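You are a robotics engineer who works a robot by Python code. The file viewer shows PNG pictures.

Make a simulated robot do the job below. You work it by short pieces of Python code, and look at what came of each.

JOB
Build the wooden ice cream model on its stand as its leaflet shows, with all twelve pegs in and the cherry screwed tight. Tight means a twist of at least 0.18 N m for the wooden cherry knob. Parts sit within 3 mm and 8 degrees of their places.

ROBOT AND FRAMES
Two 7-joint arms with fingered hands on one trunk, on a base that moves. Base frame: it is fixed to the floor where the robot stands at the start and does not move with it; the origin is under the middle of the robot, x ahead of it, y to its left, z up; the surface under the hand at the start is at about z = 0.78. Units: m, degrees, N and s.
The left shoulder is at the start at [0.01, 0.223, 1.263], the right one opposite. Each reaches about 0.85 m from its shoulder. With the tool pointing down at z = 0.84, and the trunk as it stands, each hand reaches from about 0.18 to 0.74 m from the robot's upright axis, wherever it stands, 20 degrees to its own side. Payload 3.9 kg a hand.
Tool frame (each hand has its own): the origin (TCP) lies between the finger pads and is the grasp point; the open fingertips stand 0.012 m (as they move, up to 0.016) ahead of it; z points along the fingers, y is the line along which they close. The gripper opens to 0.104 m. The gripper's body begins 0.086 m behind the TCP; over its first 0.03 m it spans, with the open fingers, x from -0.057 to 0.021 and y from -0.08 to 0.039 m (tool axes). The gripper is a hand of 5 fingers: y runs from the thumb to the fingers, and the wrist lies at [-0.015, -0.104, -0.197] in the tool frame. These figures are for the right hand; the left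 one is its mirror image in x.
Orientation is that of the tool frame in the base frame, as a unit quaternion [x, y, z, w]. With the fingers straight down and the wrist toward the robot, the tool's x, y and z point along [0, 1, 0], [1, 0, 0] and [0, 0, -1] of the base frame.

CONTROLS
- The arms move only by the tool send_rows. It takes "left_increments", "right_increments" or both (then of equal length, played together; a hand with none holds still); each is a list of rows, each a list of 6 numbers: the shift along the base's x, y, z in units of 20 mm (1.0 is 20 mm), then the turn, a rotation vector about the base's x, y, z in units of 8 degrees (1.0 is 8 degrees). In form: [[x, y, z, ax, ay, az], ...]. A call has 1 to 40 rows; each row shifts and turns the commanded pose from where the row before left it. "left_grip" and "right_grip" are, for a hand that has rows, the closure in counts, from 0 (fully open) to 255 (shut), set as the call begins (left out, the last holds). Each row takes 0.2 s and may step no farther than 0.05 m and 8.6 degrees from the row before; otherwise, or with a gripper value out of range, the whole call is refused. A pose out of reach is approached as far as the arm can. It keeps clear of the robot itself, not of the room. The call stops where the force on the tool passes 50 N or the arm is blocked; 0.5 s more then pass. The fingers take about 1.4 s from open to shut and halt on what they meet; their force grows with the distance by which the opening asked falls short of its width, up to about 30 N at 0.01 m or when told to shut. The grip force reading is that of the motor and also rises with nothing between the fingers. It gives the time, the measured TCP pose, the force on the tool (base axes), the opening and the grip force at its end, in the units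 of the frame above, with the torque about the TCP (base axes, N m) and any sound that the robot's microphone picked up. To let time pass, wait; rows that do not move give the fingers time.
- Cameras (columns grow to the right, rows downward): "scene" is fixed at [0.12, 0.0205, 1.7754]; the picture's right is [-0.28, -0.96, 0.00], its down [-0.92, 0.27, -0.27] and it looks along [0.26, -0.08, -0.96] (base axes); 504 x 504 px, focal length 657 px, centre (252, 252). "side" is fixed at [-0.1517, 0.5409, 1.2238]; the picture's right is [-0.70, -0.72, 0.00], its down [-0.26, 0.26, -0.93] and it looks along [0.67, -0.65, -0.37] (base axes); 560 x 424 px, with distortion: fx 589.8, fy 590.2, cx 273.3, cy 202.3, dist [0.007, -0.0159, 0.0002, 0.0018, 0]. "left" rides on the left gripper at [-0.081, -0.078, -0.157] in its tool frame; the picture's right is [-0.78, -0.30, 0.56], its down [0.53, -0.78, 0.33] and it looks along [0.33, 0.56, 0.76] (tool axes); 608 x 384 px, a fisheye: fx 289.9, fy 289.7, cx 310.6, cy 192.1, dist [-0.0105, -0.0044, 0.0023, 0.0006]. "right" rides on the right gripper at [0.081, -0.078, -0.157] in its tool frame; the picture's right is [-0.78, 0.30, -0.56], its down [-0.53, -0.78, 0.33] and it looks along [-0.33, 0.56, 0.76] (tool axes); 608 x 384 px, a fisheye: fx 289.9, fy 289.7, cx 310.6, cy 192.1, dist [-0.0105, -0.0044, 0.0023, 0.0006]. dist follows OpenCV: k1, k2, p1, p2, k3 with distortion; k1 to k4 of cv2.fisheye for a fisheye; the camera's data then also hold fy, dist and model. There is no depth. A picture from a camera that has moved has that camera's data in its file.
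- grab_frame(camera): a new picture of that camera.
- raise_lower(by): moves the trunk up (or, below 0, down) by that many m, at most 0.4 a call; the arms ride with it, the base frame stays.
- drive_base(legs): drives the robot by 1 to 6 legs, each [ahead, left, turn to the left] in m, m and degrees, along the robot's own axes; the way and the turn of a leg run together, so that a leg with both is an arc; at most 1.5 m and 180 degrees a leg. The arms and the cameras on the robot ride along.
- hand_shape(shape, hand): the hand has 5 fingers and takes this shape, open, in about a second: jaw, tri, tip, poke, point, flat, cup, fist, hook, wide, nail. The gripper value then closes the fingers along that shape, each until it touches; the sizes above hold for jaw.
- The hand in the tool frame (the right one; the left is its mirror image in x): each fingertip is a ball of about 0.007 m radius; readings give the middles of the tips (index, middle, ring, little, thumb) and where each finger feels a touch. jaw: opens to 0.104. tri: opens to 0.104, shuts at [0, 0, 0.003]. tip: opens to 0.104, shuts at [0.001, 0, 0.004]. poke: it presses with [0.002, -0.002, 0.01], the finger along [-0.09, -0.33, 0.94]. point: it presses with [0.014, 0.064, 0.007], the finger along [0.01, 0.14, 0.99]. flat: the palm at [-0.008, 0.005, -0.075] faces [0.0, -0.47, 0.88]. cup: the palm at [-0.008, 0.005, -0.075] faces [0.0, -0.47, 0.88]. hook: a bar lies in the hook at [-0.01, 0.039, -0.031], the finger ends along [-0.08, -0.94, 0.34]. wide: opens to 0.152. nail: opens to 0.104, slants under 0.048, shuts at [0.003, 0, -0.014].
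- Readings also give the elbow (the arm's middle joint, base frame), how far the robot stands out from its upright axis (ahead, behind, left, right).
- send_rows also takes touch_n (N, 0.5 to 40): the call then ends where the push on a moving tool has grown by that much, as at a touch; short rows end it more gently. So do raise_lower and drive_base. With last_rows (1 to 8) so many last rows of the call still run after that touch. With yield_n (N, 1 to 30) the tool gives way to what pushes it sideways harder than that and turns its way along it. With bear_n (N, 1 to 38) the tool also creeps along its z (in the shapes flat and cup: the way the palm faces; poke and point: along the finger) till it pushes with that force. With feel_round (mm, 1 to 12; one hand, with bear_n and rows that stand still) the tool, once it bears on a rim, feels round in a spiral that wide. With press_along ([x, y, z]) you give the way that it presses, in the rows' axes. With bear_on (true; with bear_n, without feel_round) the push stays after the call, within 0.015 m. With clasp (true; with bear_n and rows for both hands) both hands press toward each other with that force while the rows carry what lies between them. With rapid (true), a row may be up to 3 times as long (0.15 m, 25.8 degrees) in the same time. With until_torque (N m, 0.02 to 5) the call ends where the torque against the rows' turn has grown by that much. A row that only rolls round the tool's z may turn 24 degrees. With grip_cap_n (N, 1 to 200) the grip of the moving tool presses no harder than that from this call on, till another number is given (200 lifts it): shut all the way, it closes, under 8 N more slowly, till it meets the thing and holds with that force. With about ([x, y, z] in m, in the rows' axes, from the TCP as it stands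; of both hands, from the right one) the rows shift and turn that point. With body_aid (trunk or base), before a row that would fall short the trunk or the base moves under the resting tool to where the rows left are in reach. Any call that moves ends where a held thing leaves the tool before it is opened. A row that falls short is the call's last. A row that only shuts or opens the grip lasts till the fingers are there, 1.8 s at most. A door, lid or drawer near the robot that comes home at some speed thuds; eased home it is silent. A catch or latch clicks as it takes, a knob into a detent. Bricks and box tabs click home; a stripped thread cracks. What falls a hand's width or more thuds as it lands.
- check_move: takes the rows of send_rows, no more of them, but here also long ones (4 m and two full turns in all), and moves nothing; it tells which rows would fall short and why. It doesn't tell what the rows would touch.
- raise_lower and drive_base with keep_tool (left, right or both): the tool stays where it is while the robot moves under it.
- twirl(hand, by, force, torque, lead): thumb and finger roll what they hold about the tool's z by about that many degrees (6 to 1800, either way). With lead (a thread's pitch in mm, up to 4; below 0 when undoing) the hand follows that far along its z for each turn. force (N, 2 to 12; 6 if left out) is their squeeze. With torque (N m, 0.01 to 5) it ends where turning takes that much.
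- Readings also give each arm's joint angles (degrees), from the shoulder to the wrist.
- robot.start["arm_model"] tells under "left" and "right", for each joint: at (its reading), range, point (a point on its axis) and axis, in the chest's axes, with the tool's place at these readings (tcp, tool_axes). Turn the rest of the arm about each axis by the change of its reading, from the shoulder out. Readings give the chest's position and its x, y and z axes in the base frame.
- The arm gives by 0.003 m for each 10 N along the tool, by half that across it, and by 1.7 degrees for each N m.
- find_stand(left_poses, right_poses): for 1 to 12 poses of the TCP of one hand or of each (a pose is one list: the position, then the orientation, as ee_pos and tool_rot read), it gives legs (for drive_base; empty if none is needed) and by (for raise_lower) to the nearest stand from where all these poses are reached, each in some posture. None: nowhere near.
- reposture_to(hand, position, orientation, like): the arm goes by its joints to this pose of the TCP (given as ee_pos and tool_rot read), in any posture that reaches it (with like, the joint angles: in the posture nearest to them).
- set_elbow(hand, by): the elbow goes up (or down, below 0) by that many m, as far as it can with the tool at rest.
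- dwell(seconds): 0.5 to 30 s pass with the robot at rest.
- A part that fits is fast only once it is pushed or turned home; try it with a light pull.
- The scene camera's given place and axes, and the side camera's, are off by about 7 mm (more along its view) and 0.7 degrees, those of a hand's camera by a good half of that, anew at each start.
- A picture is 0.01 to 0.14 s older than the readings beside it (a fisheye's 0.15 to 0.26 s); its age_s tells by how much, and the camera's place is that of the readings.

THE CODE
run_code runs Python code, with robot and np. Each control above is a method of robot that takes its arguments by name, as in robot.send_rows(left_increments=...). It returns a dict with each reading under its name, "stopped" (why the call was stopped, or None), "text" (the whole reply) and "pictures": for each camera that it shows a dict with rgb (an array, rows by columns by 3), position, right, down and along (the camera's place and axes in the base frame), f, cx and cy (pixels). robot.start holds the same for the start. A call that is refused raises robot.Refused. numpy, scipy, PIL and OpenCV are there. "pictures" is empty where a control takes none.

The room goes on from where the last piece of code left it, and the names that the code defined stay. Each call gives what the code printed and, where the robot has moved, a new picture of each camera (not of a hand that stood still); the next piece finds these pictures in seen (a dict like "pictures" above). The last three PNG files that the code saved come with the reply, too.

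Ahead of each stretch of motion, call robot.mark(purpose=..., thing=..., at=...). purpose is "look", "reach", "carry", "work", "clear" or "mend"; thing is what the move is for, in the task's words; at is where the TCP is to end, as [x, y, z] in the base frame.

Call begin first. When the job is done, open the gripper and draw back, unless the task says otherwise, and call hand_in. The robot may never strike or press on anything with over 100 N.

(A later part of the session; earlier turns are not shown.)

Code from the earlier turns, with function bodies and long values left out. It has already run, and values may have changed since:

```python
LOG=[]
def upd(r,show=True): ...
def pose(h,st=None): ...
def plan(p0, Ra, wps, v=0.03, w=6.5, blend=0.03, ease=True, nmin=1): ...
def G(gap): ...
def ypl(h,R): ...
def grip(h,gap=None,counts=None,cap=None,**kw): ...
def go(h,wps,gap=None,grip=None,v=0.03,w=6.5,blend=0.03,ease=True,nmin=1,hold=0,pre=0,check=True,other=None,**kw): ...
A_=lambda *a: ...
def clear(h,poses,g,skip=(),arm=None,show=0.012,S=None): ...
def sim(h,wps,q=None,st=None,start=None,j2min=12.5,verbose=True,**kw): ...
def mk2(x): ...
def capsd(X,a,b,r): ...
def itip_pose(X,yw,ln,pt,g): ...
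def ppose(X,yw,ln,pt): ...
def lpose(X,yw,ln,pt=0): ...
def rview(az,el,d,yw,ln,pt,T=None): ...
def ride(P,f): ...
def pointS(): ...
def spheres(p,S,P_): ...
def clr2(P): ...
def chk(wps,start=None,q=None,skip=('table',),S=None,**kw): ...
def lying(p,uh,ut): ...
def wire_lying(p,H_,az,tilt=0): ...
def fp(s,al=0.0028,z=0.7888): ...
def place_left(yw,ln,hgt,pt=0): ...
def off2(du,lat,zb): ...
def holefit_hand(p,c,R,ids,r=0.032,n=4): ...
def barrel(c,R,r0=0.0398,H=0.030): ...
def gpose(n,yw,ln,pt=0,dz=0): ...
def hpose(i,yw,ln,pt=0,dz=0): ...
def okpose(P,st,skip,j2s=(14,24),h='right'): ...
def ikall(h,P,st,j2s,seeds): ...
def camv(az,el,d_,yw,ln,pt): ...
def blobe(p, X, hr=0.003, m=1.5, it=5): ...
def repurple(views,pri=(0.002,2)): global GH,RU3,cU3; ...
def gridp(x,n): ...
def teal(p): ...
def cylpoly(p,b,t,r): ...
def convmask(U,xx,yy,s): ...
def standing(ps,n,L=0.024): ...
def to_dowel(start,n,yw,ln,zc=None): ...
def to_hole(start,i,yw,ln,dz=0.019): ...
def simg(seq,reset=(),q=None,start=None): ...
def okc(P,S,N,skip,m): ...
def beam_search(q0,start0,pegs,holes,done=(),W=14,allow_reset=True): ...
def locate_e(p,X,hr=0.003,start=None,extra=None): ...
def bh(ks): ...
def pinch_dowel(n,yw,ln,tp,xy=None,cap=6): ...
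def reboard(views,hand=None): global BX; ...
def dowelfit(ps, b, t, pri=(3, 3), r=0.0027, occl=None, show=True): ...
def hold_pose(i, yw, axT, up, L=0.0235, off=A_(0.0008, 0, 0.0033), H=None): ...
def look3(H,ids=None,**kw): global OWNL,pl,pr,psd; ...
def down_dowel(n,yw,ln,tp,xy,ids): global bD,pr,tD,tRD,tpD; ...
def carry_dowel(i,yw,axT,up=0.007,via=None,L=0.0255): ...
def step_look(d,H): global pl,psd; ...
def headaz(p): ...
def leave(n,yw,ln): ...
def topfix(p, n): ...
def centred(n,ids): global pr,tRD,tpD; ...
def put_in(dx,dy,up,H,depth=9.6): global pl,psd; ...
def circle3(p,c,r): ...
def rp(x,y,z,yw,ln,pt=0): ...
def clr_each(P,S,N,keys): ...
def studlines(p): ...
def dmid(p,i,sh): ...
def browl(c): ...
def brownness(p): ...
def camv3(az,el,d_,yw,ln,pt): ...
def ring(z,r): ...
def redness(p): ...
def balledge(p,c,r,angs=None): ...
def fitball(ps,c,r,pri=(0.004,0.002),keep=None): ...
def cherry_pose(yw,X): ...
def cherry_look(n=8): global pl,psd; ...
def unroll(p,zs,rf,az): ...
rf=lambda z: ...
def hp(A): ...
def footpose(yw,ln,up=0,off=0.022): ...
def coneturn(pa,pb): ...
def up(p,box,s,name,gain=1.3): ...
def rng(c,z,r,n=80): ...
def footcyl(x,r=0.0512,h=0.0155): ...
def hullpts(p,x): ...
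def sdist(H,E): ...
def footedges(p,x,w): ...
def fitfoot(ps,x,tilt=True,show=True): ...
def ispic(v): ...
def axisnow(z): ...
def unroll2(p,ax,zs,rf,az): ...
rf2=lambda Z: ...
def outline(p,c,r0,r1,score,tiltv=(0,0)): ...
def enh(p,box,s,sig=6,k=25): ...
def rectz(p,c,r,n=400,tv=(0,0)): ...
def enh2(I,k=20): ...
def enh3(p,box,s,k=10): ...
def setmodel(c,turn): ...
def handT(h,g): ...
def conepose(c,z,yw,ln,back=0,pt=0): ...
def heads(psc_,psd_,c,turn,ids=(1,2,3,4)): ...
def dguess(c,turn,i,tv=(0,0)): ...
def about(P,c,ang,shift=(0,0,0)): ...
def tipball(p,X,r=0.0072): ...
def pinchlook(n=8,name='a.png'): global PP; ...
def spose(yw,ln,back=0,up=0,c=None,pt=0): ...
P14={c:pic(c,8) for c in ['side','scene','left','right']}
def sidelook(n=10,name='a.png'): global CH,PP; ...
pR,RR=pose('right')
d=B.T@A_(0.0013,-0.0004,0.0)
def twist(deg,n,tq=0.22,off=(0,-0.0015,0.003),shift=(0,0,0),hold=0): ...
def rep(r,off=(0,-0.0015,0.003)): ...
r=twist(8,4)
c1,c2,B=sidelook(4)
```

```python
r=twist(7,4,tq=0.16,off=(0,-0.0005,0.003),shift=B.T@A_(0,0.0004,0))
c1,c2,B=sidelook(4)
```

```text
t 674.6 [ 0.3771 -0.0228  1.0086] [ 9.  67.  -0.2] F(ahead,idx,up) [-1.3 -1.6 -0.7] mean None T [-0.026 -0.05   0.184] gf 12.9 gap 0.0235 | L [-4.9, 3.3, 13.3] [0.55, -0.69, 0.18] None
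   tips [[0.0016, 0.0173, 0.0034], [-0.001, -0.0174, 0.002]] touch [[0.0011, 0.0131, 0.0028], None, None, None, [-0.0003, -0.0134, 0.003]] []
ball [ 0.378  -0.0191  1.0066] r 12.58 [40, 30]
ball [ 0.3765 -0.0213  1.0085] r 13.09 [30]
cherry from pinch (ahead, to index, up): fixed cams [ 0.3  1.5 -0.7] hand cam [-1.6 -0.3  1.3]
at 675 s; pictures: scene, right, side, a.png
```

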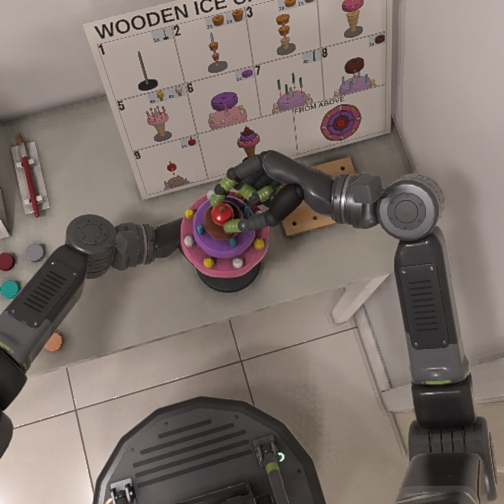

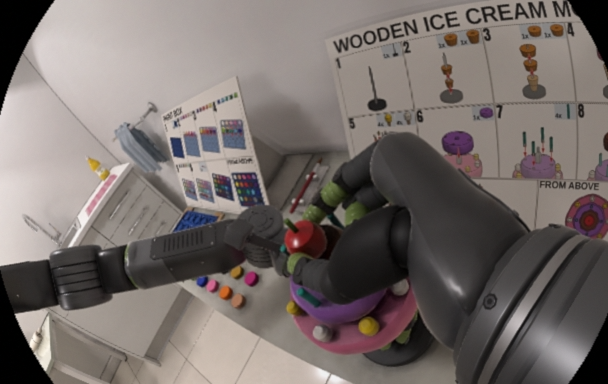

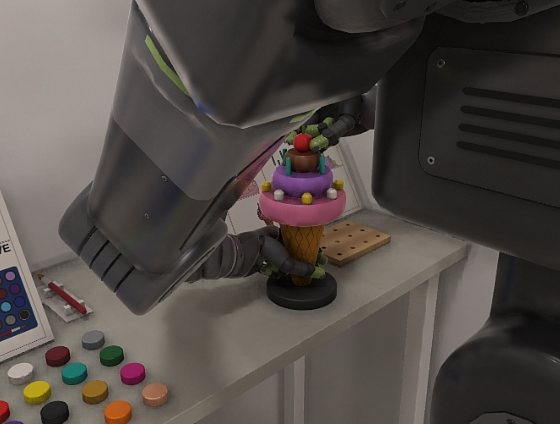

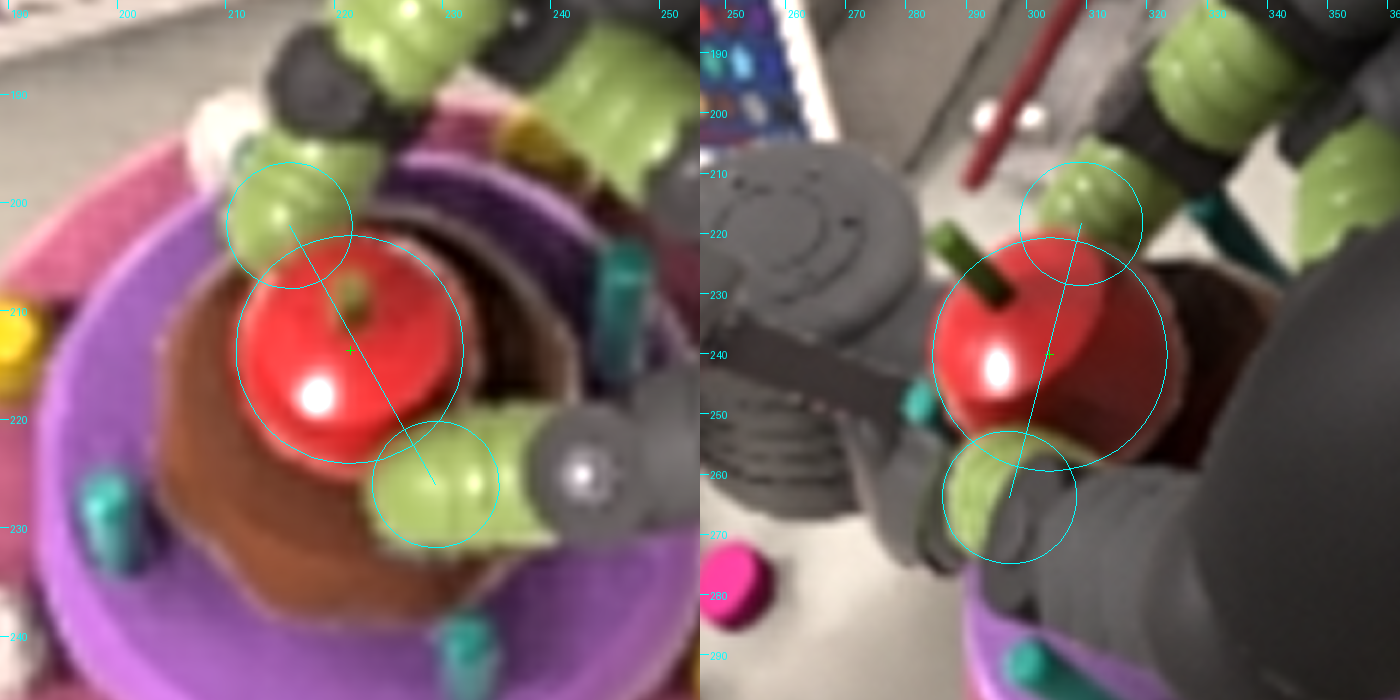

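```python
r=twist(6,4,tq=0.11,off=(0,-0.0005,0.003),shift=B.T@A_(-0.0002,0.0004,0))
c1,c2,B=sidelook(4)
```

```text
t 675.7 [ 0.3778 -0.0225  1.0087] [ 3.4 67.2 -0.3] F(ahead,idx,up) [-2.1 -1.6 -0.5] mean None T [-0.036  0.019  0.212] gf 12.5 gap 0.0235 | L [-3.5, 3.9, 13.4] [0.55, -0.75, 0.1] None
   tips [[0.0016, 0.0173, 0.0034], [-0.001, -0.0174, 0.002]] touch [[0.0008, 0.013, 0.0033], None, None, None, [0.0001, -0.0129, 0.0032]] []
ball [ 0.3788 -0.0194  1.0064] r 12.48 [40, 27]
ball [ 0.3777 -0.0186  1.0078] r 12.89 [31]
cherry from pinch (ahead, to index, up): fixed cams [-0.2  1.2 -0.9] hand cam [0.7 0.2 0.5]
at 676 s; pictures: scene, right, side, a.png
```

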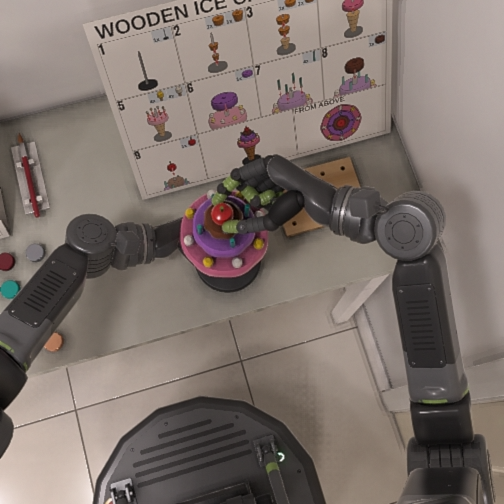

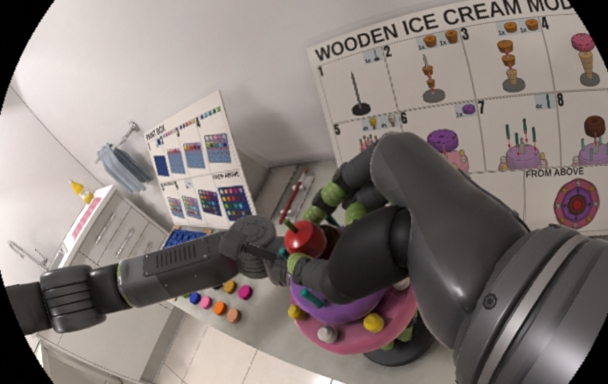

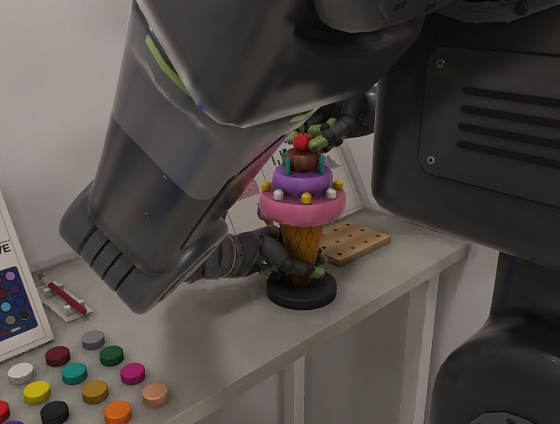

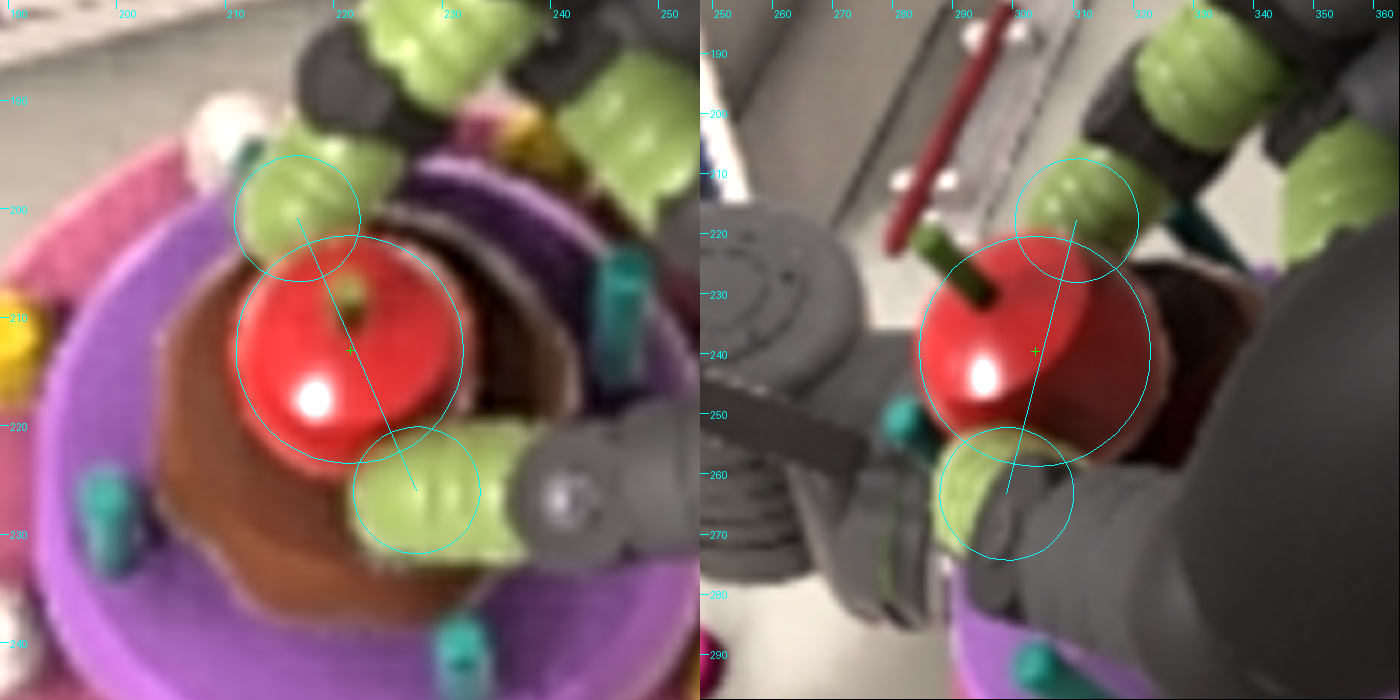

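```python
for i in range(3):
    r=upd(robot.dwell(seconds=0.5),False); rep(r)
z=[L['right_ft_torque'][2] for L in LOG if 'right_ft_torque' in L and not L.get('right_touch') and L['t']>600]; print(np.mean(z),np.std(z),len(z))
c1,c2,B=sidelook(4)
xf=fitfoot([PP['side'],PP['scene']],[0.375,-0.018,0,0],show=False); hh=heads(PP['scene'],PP['side'],(0.377,-0.019),6,ids=(1,2,3,4,5)); hh=heads(P14['scene'],P14['side'],(0.377,-0.019),6,ids=(1,2,3,4,5))
```

```text
t 676.2 [ 0.3782 -0.0224  1.0088] [ 3.1 67.  -0.3] F(ahead,idx,up) [-2.9 -1.7 -0.6] mean [-0.94, -1.84, -0.3] T [ 0.005 -0.031  0.111] gf 12.6 gap 0.0223 | L [-4.2, 4.7, 15.4] [0.57, -0.75, 0.2] None
   tips [[0.0001, 0.0161, 0.0033], [0.0, -0.0169, 0.0016]] touch [[0.0012, 0.0136, 0.0037], None, None, None, [0.0012, -0.0143, 0.003]] []
t 676.8 [ 0.3783 -0.0223  1.0088] [ 3.2 67.2 -0.4] F(ahead,idx,up) [-2.8 -1.1  0.4] mean [-0.86, -2.0, 0.16] T [ 0.002 -0.032  0.113] gf 12.6 gap 0.022 | L [-3.3, 3.3, 14.4] [0.55, -0.74, 0.1] None
   tips [[0.0001, 0.0161, 0.0033], [0.0, -0.0169, 0.0016]] touch [[0.0007, 0.0129, 0.0033], None, None, None, [0.0008, -0.0139, 0.0029]] []
t 677.3 [ 0.3777 -0.0214  1.0093] [ 3.2 67.2 -0.4] F(ahead,idx,up) [-1.7 -0.4 -0.3] mean [-0.45, -2.23, 0.25] T [-0.027 -0.06   0.106] gf 12.8 gap 0.022 | L [-2.8, 2.6, 14.1] [0.54, -0.73, 0.14] None
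   tips [[0.0001, 0.0161, 0.0033], [0.0, -0.0169, 0.0016]] touch [[0.0005, 0.0133, 0.003], None, None, None, [0.0013, -0.0138, 0.0031]] []
-0.004285714285714286 0.02106032798809141 21
ball [ 0.3793 -0.0198  1.0061] r 12.58 [35, 29]
ball [ 0.3782 -0.019   1.0082] r 13.01 [26]
cherry from pinch (ahead, to index, up): fixed cams [-1.7  1.7 -1.8] hand cam [-0.9  0.6  0.3]
foot [ 0.3769 -0.0187] tilt [-0.01  0.09] [(63, 0.25), (42, 0.01)]
ring centre [ 0.3792 -0.0185] turn 4.6 res [ 4.  -0.1 -1.3 -0.9 -1.7  3.  -1.3 -0.5 -0.5 -0.7]
ring centre [ 0.3775 -0.0185] turn 5.9 res [ 4.5 -0.2 -1.4 -1.1 -1.8  3.3 -1.3 -0.6 -0.7 -0.7]
at 677 s; pictures: scene, side, a.png
```

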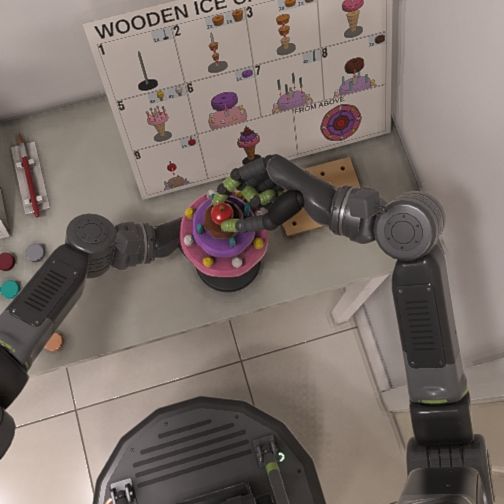

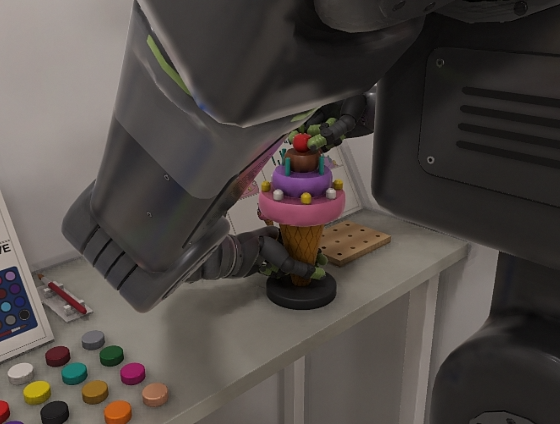

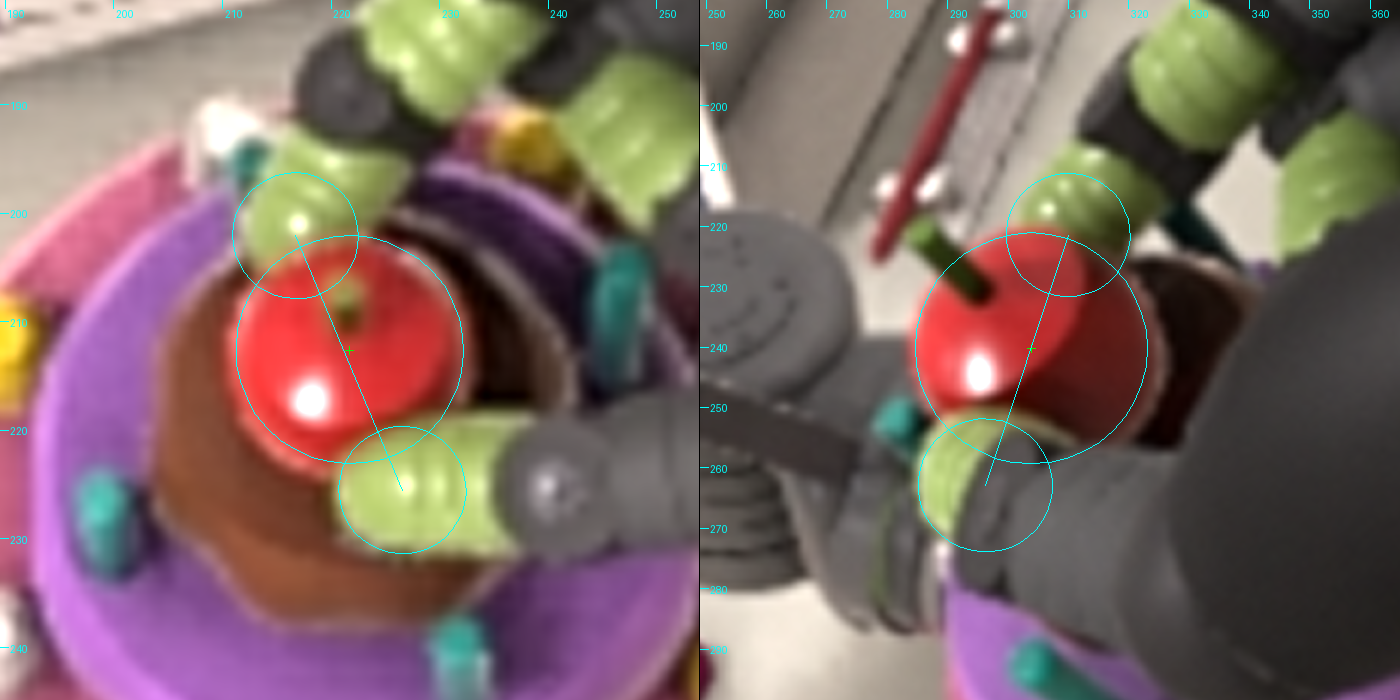

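```python
CH=A_(0.3790,-0.0192,1.0068); setmodel(CH,5)
pR,RR=pose('right'); Pn=spose(19,67,-0.0007,-0.0006); print(Pn[0]-pR)
robot.mark(purpose='reach',thing='cherry, from the side',at=[float(v) for v in Pn[0]])
r=go('right',[Pn],gap=0.032,pre=1,nmin=4,w=5,hold=1); print(r['right_fingertips'],r['left_ft_force'])
c1,c2,B=sidelook(10)
```

```text
[ 0.002   0.0003 -0.0019]
t 679.7 right [ 0.3799 -0.0227  1.0069] yaw/lean/pitch [18.74 66.66  0.35] F [-0.6, 0.0, -0.4] T [0.01, 0.01, 0.01] gap 0.0335 gf 0.0 
   q [11.4, 26.0, 6.8, 97.9, 91.5, -81.3, 12.0] elbow [0.0552, -0.2071, 0.9807] stopped None
   > left_still pressing with: 14
   > left_touch: [[-0.0105, 0.0215, -0.0271], [0.0101, 0.0072, -0.0065], -, [0.0471, 0.0091, -0.0435], [0.0005, -0.0184, -0.0239]]
   > right joints allow a turn about the tool's z of: [170.0, -90.0]
   > stops so far: 1
[[0.0, 0.0228, 0.0049], [-0.0082, -0.0044, -0.047], [-0.0256, -0.0074, -0.0552], [-0.0364, -0.0078, -0.0622], [0.0, -0.0231, 0.0023]] [-3.0, 2.5, 14.1]
ball [ 0.3781 -0.0194  1.0064] r 12.87 [40, 33]
ball [ 0.3788 -0.0202  1.0077] r 12.91 [38]
cherry from pinch (ahead, to index, up): fixed cams [ 0.5 -0.6  0.9] hand cam [-0.5 -0.2  2.2]
at 680 s; pictures: scene, right, side, a.png
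```

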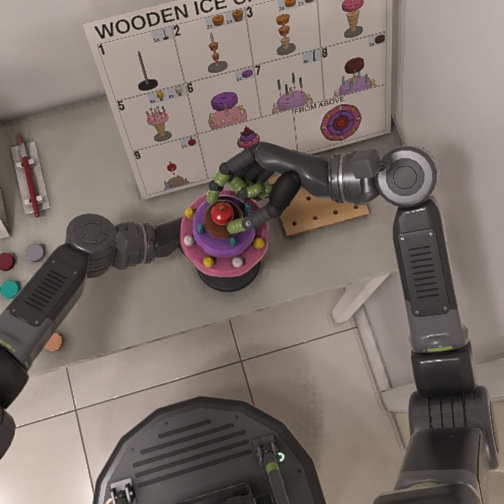

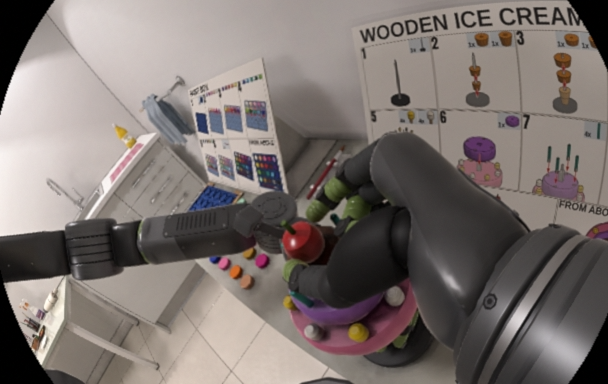

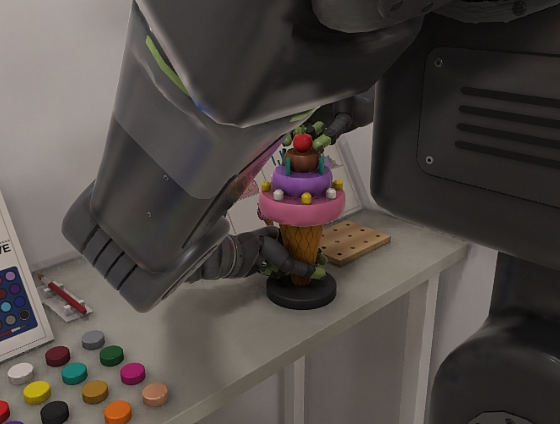

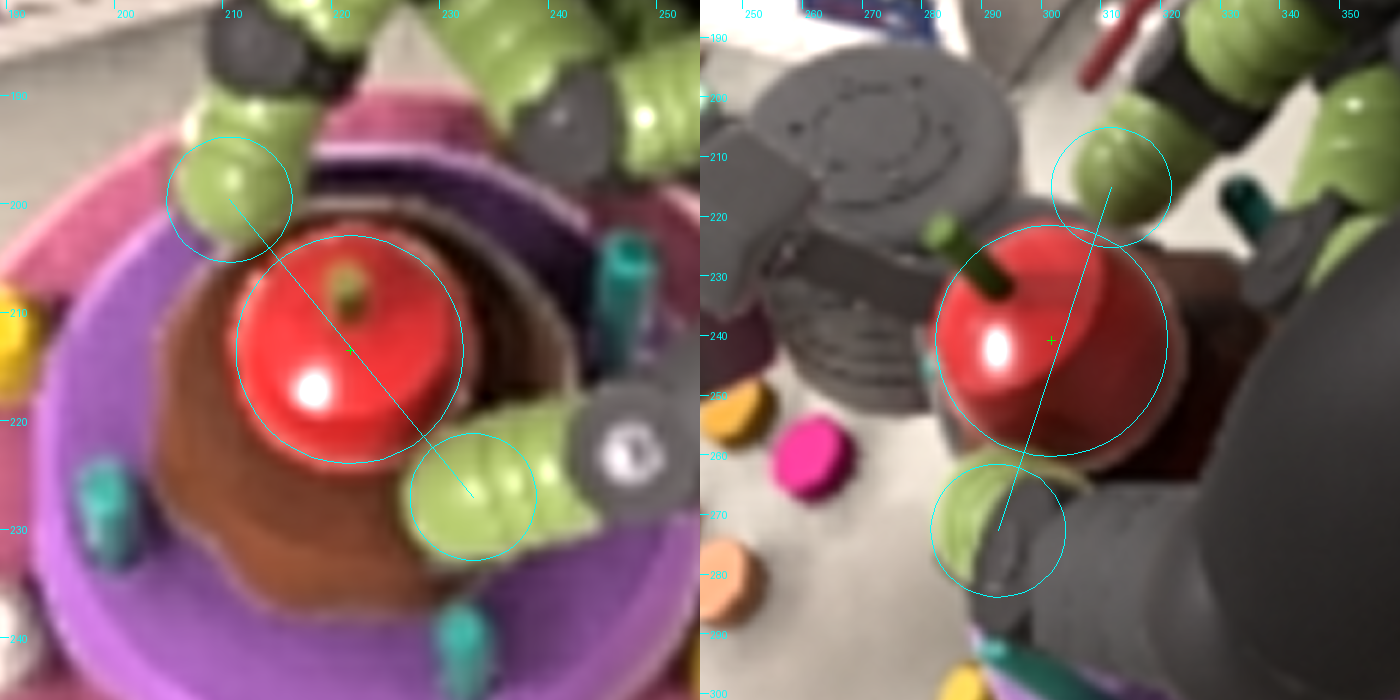

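```python
d=B.T@A_(0.0008,-0.0007,0.0)
robot.mark(purpose='work',thing='cherry: screw it tight',at=[float(v) for v in pose('right')[0]+d])
r=upd(robot.send_rows(right_increments=[[d[0]/0.02,d[1]/0.02,0,0,0,0]]),False)
r=upd(robot.send_rows(right_increments=[[0.]*6],right_grip=G(0.015),grip_cap_n=18),False); rep(r)
yw=np.radians(ypl('right',pose('right')[1])[0]); B=np.array([[-np.sin(yw),np.cos(yw),0],[np.cos(yw),np.sin(yw),0],[0,0,1]]); Fb=B@np.array(r['right_ft_force'])
if abs(Fb[0])<4 and r['right_finger_gap']>0.0205:
    r=twist(16,8,tq=0.25,off=(0,-0.001,0.003),shift=B.T@A_(0,-0.0003,0))
r=upd(robot.send_rows(right_increments=[[0.]*6],right_grip=G(0.034)),False); rep(r)
c1,c2,B=sidelook(6)
```

```text
t 681.9 [ 0.3782 -0.0219  1.0066] [18.6 66.7  0.4] F(ahead,idx,up) [0.5 0.2 0.1] mean [-0.09, -0.1, 0.02] T [-0.021 -0.01  -0.019] gf 9.3 gap 0.0234 | L [-2.9, 2.4, 13.5] [0.51, -0.72, 0.15] None
   tips [[-0.0005, 0.0173, 0.0026], [0.0001, -0.019, 0.003]] touch [[0.0014, 0.0118, 0.0027], None, None, None, [0.0014, -0.0133, 0.0021]] []
t 685.3 [ 0.3776 -0.0229  1.0064] [ 3.1 66.9  0.5] F(ahead,idx,up) [-1.2 -1.3  0.2] mean None T [-0.029 -0.022  0.175] gf 18.2 gap 0.0207 | L [-2.6, 1.6, 12.5] [0.52, -0.7, 0.04] None
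   tips [[0.0029, 0.0166, 0.004], [0.0006, -0.0174, 0.0018]] touch [[0.0023, 0.0129, 0.0029], None, None, None, [0.0007, -0.0115, 0.0036]] []
t 686.8 [ 0.3781 -0.0217  1.0069] [ 2.8 66.9  0.2] F(ahead,idx,up) [0.9 0.6 0.1] mean [-0.16, -0.71, -0.47] T [-0.001  0.011  0.003] gf 0.0 gap 0.0342 | L [-2.7, 2.5, 15.2] [0.6, -0.76, 0.09] None
   tips [[0.0006, 0.0243, 0.0041], [-0.0004, -0.0245, 0.0028]] touch None []
ball [ 0.3787 -0.0194  1.0066] r 12.74 [40, 33]
ball [ 0.3773 -0.0202  1.0074] r 13.01 [35]
cherry from pinch (ahead, to index, up): fixed cams [-0.9  0.8  1.1] hand cam [-1.7 -0.7  1.8]
at 687 s; pictures: scene, right, side, a.png
```

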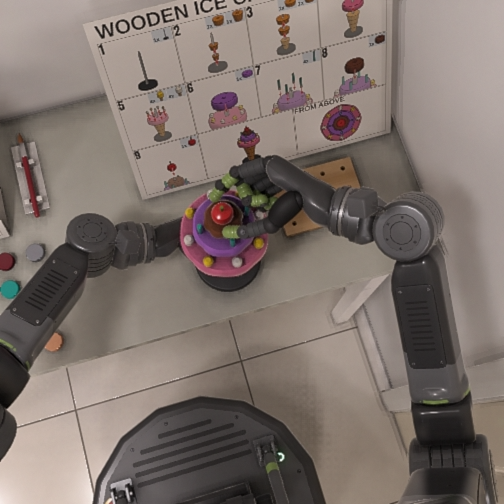

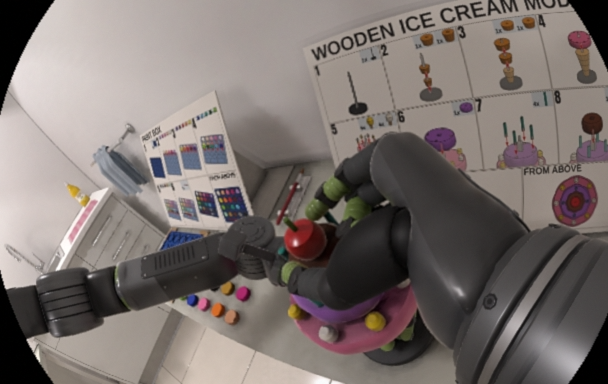

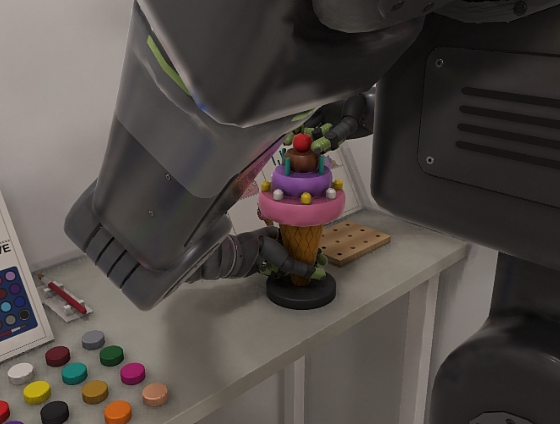

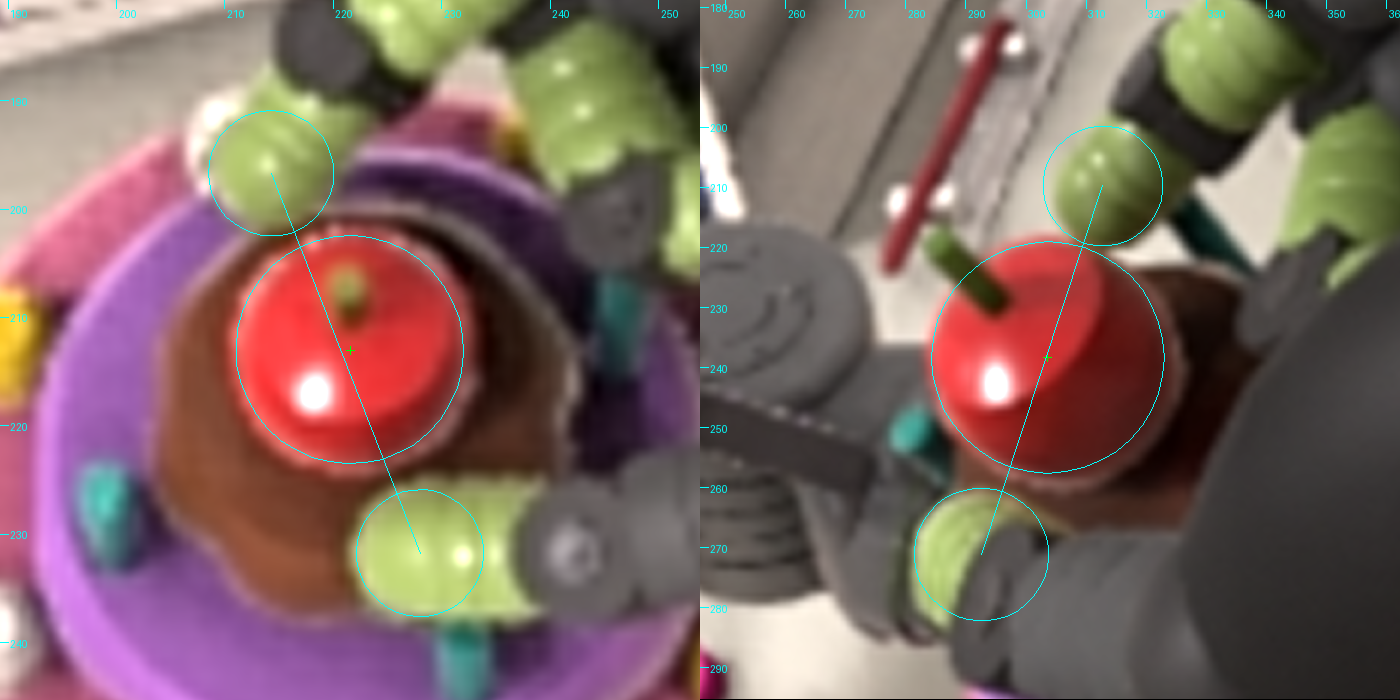

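```python
pR,RR=pose('right'); m=pR+RR@A_(0,0,0.0035); cch=m+B.T@A_(-0.0016,0.0009,0)
P1_=(pR+B.T@A_(-0.0011,0.0006,0.0003),RR); wr=[about(P1_,cch,a) for a in (15,30)]
q,o=sim('right',wr,v=0.004); clear('right',plan(pR,RR,wr,v=0.004),0.033,arm=o,skip=('hand',))
robot.mark(purpose='reach',thing='cherry, from the side',at=[float(v) for v in wr[-1][0]])
r=go('right',wr,w=5.5,nmin=6,hold=1); print(r['right_fingertips'],r['left_ft_force'])
c1,c2,B=sidelook(10)
```

```text
sim end q [ 22.  27.   0.  85.  98. -92.   3.] elbow [ 0.101 -0.214  0.999] | min elbow edge y -0.286 at x 0.08 min wrist y -0.237 limit margin [ 69  46 136  36  66  23 152]
   clear: [('cherry', 2.1, 'itip', 0), ('brown', 2.3, 'ttip', 0), ('d2', 5.7, 'ttip', 0), ('d0', 6.6, 'itip', 0), ('d3', 7.2, 'curled', 0)]
t 689.0 right [ 0.3804 -0.0224  1.007 ] yaw/lean/pitch [32.69 66.85  0.18] F [0.7, -0.1, 0.2] T [0.01, -0.02, 0.02] gap 0.0347 gf 0.1 
   q [21.2, 27.4, 0.3, 85.5, 97.7, -91.7, 3.5] elbow [0.101, -0.2143, 1.0007] stopped None
   > left_still pressing with: 14
   > left_touch: [[-0.0111, 0.022, -0.027], -, [0.0239, 0.0042, -0.035], [0.0458, 0.0112, -0.043], [-0.0013, -0.0192, -0.0237]]
   > right joints allow a turn about the tool's z of: [160.0, -70.0]
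   > stops so far: 1
[[0.0006, 0.0243, 0.0041], [-0.0089, -0.0038, -0.0472], [-0.0255, -0.0068, -0.0546], [-0.0371, -0.0082, -0.0625], [-0.0004, -0.0245, 0.0028]] [-5.2, 7.0, 16.1]
ball [ 0.379  -0.0197  1.0063] r 12.92 [40, 33]
ball [ 0.3804 -0.0199  1.0068] r 12.95 [31]
cherry from pinch (ahead, to index, up): fixed cams [-0.2  0.2  0.7] hand cam [-1.1  1.4  1.2]
at 689 s; pictures: scene, right, side, a.png
```

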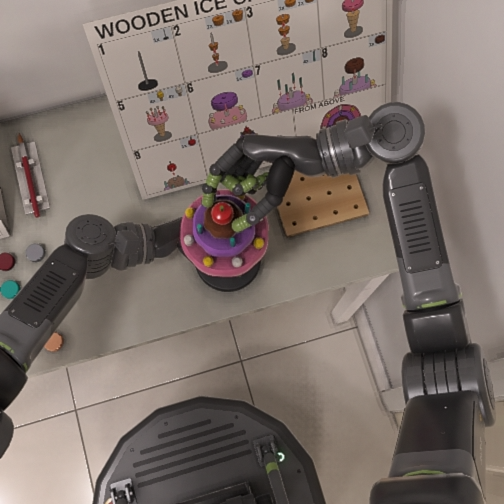

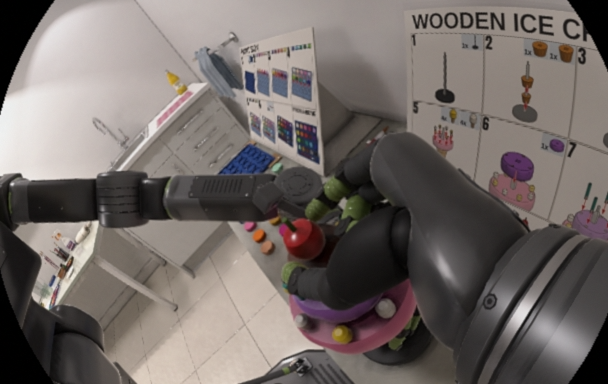

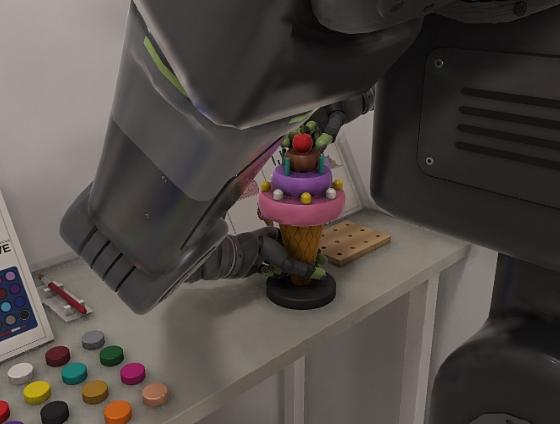

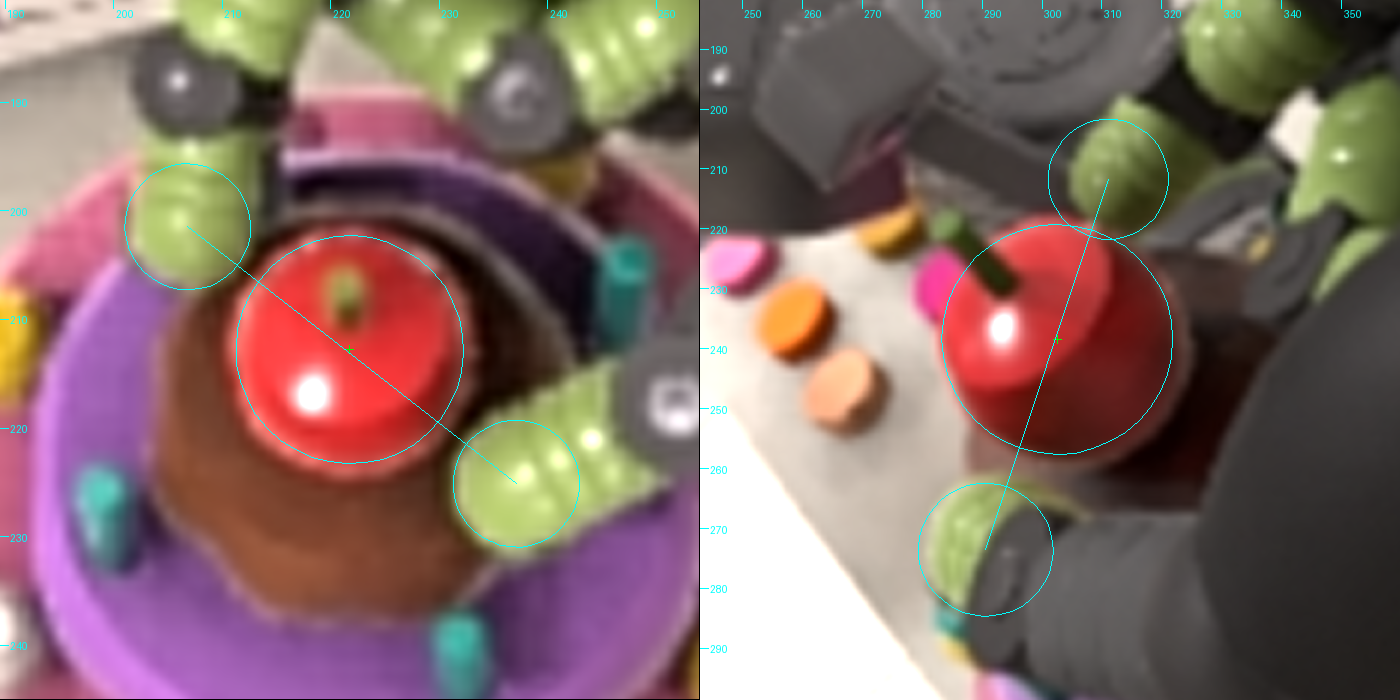

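```python
def Bnow():
    yw=np.radians(ypl('right',pose('right')[1])[0]); return np.array([[-np.sin(yw),np.cos(yw),0],[np.cos(yw),np.sin(yw),0],[0,0,1]])
d=B.T@A_(0.0006,0.0004,0.0)
robot.mark(purpose='work',thing='cherry: screw it tight',at=[float(v) for v in pose('right')[0]+d])
r=upd(robot.send_rows(right_increments=[[d[0]/0.02,d[1]/0.02,0,0,0,0]]+[[0.]*6]*5,right_grip=G(0.015),grip_cap_n=18),False); rep(r)
Tz=0
for deg,n in ((15,6),(6,3),(5,2),(5,2)):
    Fb=Bnow()@np.array(r['right_ft_force'])
    if abs(Fb[0])>4.5 or r['right_finger_gap']<0.019 or r['stopped']: break
    r=twist(deg,n,tq=float(max(0.06,0.27-Tz)),off=(0,-0.0005,0.003),shift=Bnow().T@A_(0,np.clip(Fb[1],-2,2)*0.0002,0))
    Tz=r['right_ft_torque'][2]
    if Tz>=0.255: break
r=upd(robot.send_rows(right_increments=[[0.]*6],right_grip=G(0.034)),False); rep(r)
c1,c2,B=sidelook(6); hh=heads(PP['scene'],PP['side'],(0.379,-0.019),5,ids=(1,2,3,4,5))
```

```text
t 692.1 [ 0.3804 -0.0225  1.0067] [32.6 66.8  0.3] F(ahead,idx,up) [-1.9 -0.4  0.1] mean [-0.1, -0.7, -0.07] T [-0.038  0.011 -0.074] gf 16.9 gap 0.021 | L [-2.3, 3.3, 13.7] [0.63, -0.68, 0.29] None
   tips [[0.0002, 0.017, 0.0042], [-0.0001, -0.0176, 0.0031]] touch [[0.0021, 0.0128, 0.0047], None, None, None, [0.0008, -0.0133, 0.0024]] []
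t 693.8 [ 0.3789 -0.0229  1.0072] [17.8 66.4  0.2] F(ahead,idx,up) [-1.3 -1.1  0. ] mean None T [-0.028  0.049  0.105] gf 11.2 gap 0.0209 | L [-1.5, 3.0, 15.4] [0.65, -0.68, 0.28] None
   tips [[0.0015, 0.0165, 0.0042], [-0.001, -0.0172, 0.0014]] touch [[0.0016, 0.0128, 0.0045], None, None, None, [-0.0003, -0.0128, 0.0023]] []
t 694.9 [ 0.3787 -0.0229  1.007 ] [12.  66.8  0.2] F(ahead,idx,up) [-0.6 -0.4  0.3] mean None T [-0.04   0.009  0.108] gf 17.1 gap 0.0225 | L [0.0, 1.4, 12.2] [0.45, -0.7, -0.04] None
   tips [[-0.0004, 0.0169, 0.0042], [-0.0009, -0.0176, 0.0017]] touch [[0.0012, 0.0131, 0.003], None, None, None, [0.0004, -0.0127, 0.0021]] []
t 696.5 [ 0.379  -0.0239  1.006 ] [ 7.2 66.9  0.3] F(ahead,idx,up) [ 1.5 -3.4  0.5] mean None T [ 0.017 -0.035  0.213] gf 16.1 gap 0.0203 | L [0.4, 1.9, 12.0] [0.55, -0.73, 0.01] None
   tips [[0.0008, 0.0172, 0.0041], [0.0005, -0.0174, 0.0022]] touch [[0.0016, 0.0129, 0.0031], None, None, None, [0.001, -0.013, 0.0031]] []
t 697.4 [ 0.3791 -0.0227  1.0068] [ 2.  66.7  0.3] F(ahead,idx,up) [ 0.5 -2.6  0.4] mean None T [-0.002 -0.064  0.244] gf 15.0 gap 0.0199 | L [-0.4, 1.9, 15.1] [0.64, -0.78, 0.11] None
   tips [[0.0008, 0.0172, 0.0044], [-0.0008, -0.0169, 0.0018]] touch [[-0.0004, 0.0126, 0.003], None, None, None, [0.0011, -0.0126, 0.0022]] []
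t 699.7 [ 0.3788 -0.0223  1.0066] [ 1.7 66.9  0.2] F(ahead,idx,up) [ 0.2 -0.4 -0.7] mean [-0.37, -0.41, -1.22] T [ 0.012 -0.019  0.049] gf 0.1 gap 0.0346 | L [-0.9, 3.4, 14.6] [0.69, -0.67, 0.21] None
   tips [[-0.0007, 0.0241, 0.0041], [-0.0006, -0.025, 0.0027]] touch None []
ball [ 0.3796 -0.0195  1.0064] r 12.84 [40, 35]
ball [ 0.3785 -0.0178  1.0074] r 12.94 [34]
cherry from pinch (ahead, to index, up): fixed cams [-0.5  0.8  1.1] hand cam [ 1.3 -0.1  2.2]
ring centre [ 0.3802 -0.0185] turn 2.6 res [ 4.6 -0.5 -1.4 -1.  -1.8  3.  -1.4 -0.6 -0.4 -0.6]
at 700 s; pictures: scene, right, side, a.png
```

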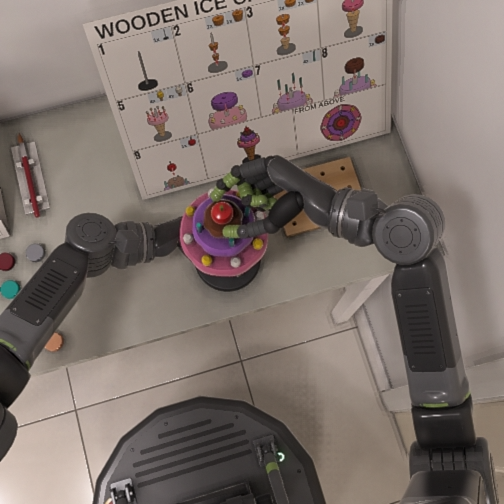

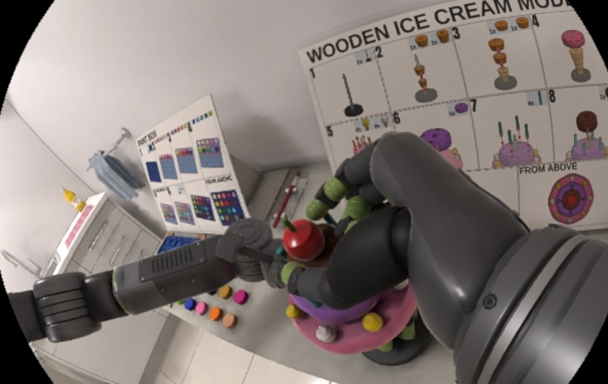

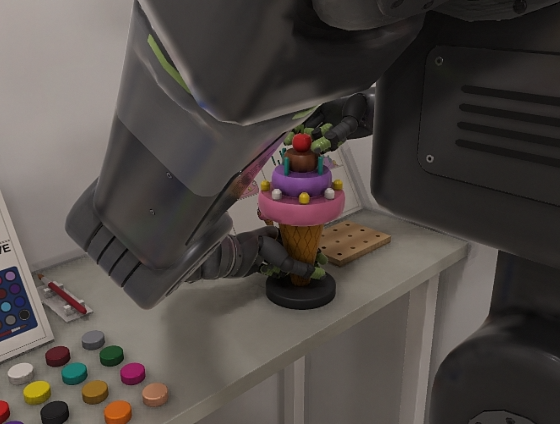

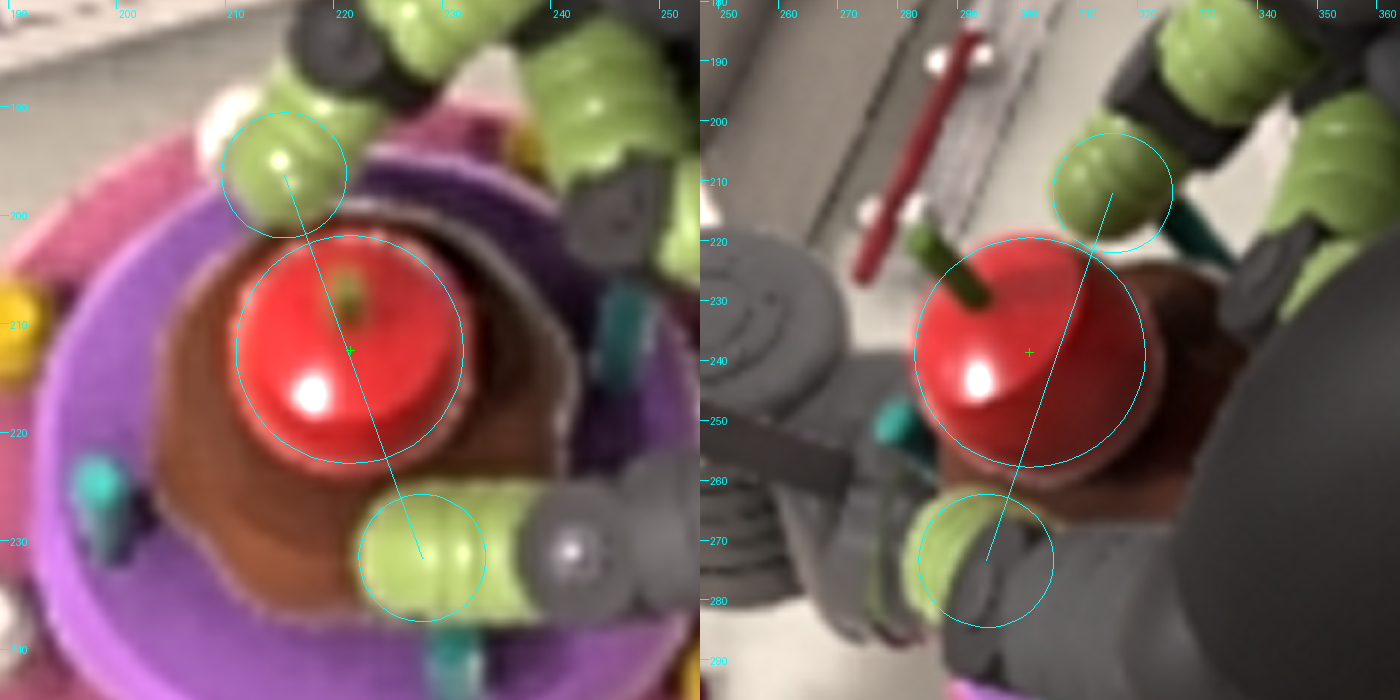

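```python
pR,RR=pose('right'); m=pR+RR@A_(0,0,0.0035); cch=m+B.T@A_(-0.0003,0.001,0)
P1_=(pR+B.T@A_(0.0002,0.0009,0.0002),RR); wr=[about(P1_,cch,a) for a in (14,28)]
robot.mark(purpose='reach',thing='cherry, from the side',at=[float(v) for v in wr[-1][0]])
r=go('right',wr,w=5.5,nmin=6,hold=1); print(r['right_fingertips'],r['left_ft_force'],r['left_ee_pos'])
c1,c2,B=sidelook(10)
```

```text
t 701.8 right [ 0.3809 -0.022   1.0088] yaw/lean/pitch [29.77 67.    0.15] F [0.4, 0.7, 0.1] T [0.02, 0.0, -0.01] gap 0.0346 gf 0.1 
   q [19.0, 27.3, 1.5, 88.2, 96.9, -89.1, 5.2] elbow [0.0936, -0.2158, 0.9974] stopped None
   > left_still pressing with: 14
   > left_touch: [[-0.0125, 0.0225, -0.0353], -, [0.0241, 0.0051, -0.0351], [0.0456, 0.0105, -0.0428], [-0.001, -0.02, -0.0248]]
   > right joints allow a turn about the tool's z of: [160.0, -70.0]
   > stops so far: 1
[[-0.0007, 0.0241, 0.0041], [-0.0078, -0.0038, -0.047], [-0.0253, -0.0077, -0.0558], [-0.0365, -0.0084, -0.0622], [-0.0006, -0.025, 0.0027]] [-0.4, 3.2, 13.8] [0.3605, -0.0368, 0.8189]
ball [ 0.3794 -0.0196  1.0063] r 12.80 [40, 32]
ball [ 0.3807 -0.019   1.0064] r 12.91 [30]
cherry from pinch (ahead, to index, up): fixed cams [-0.4 -0.1 -1.1] hand cam [-0.5  1.3 -1. ]
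at 702 s; pictures: scene, right, side, a.png
```

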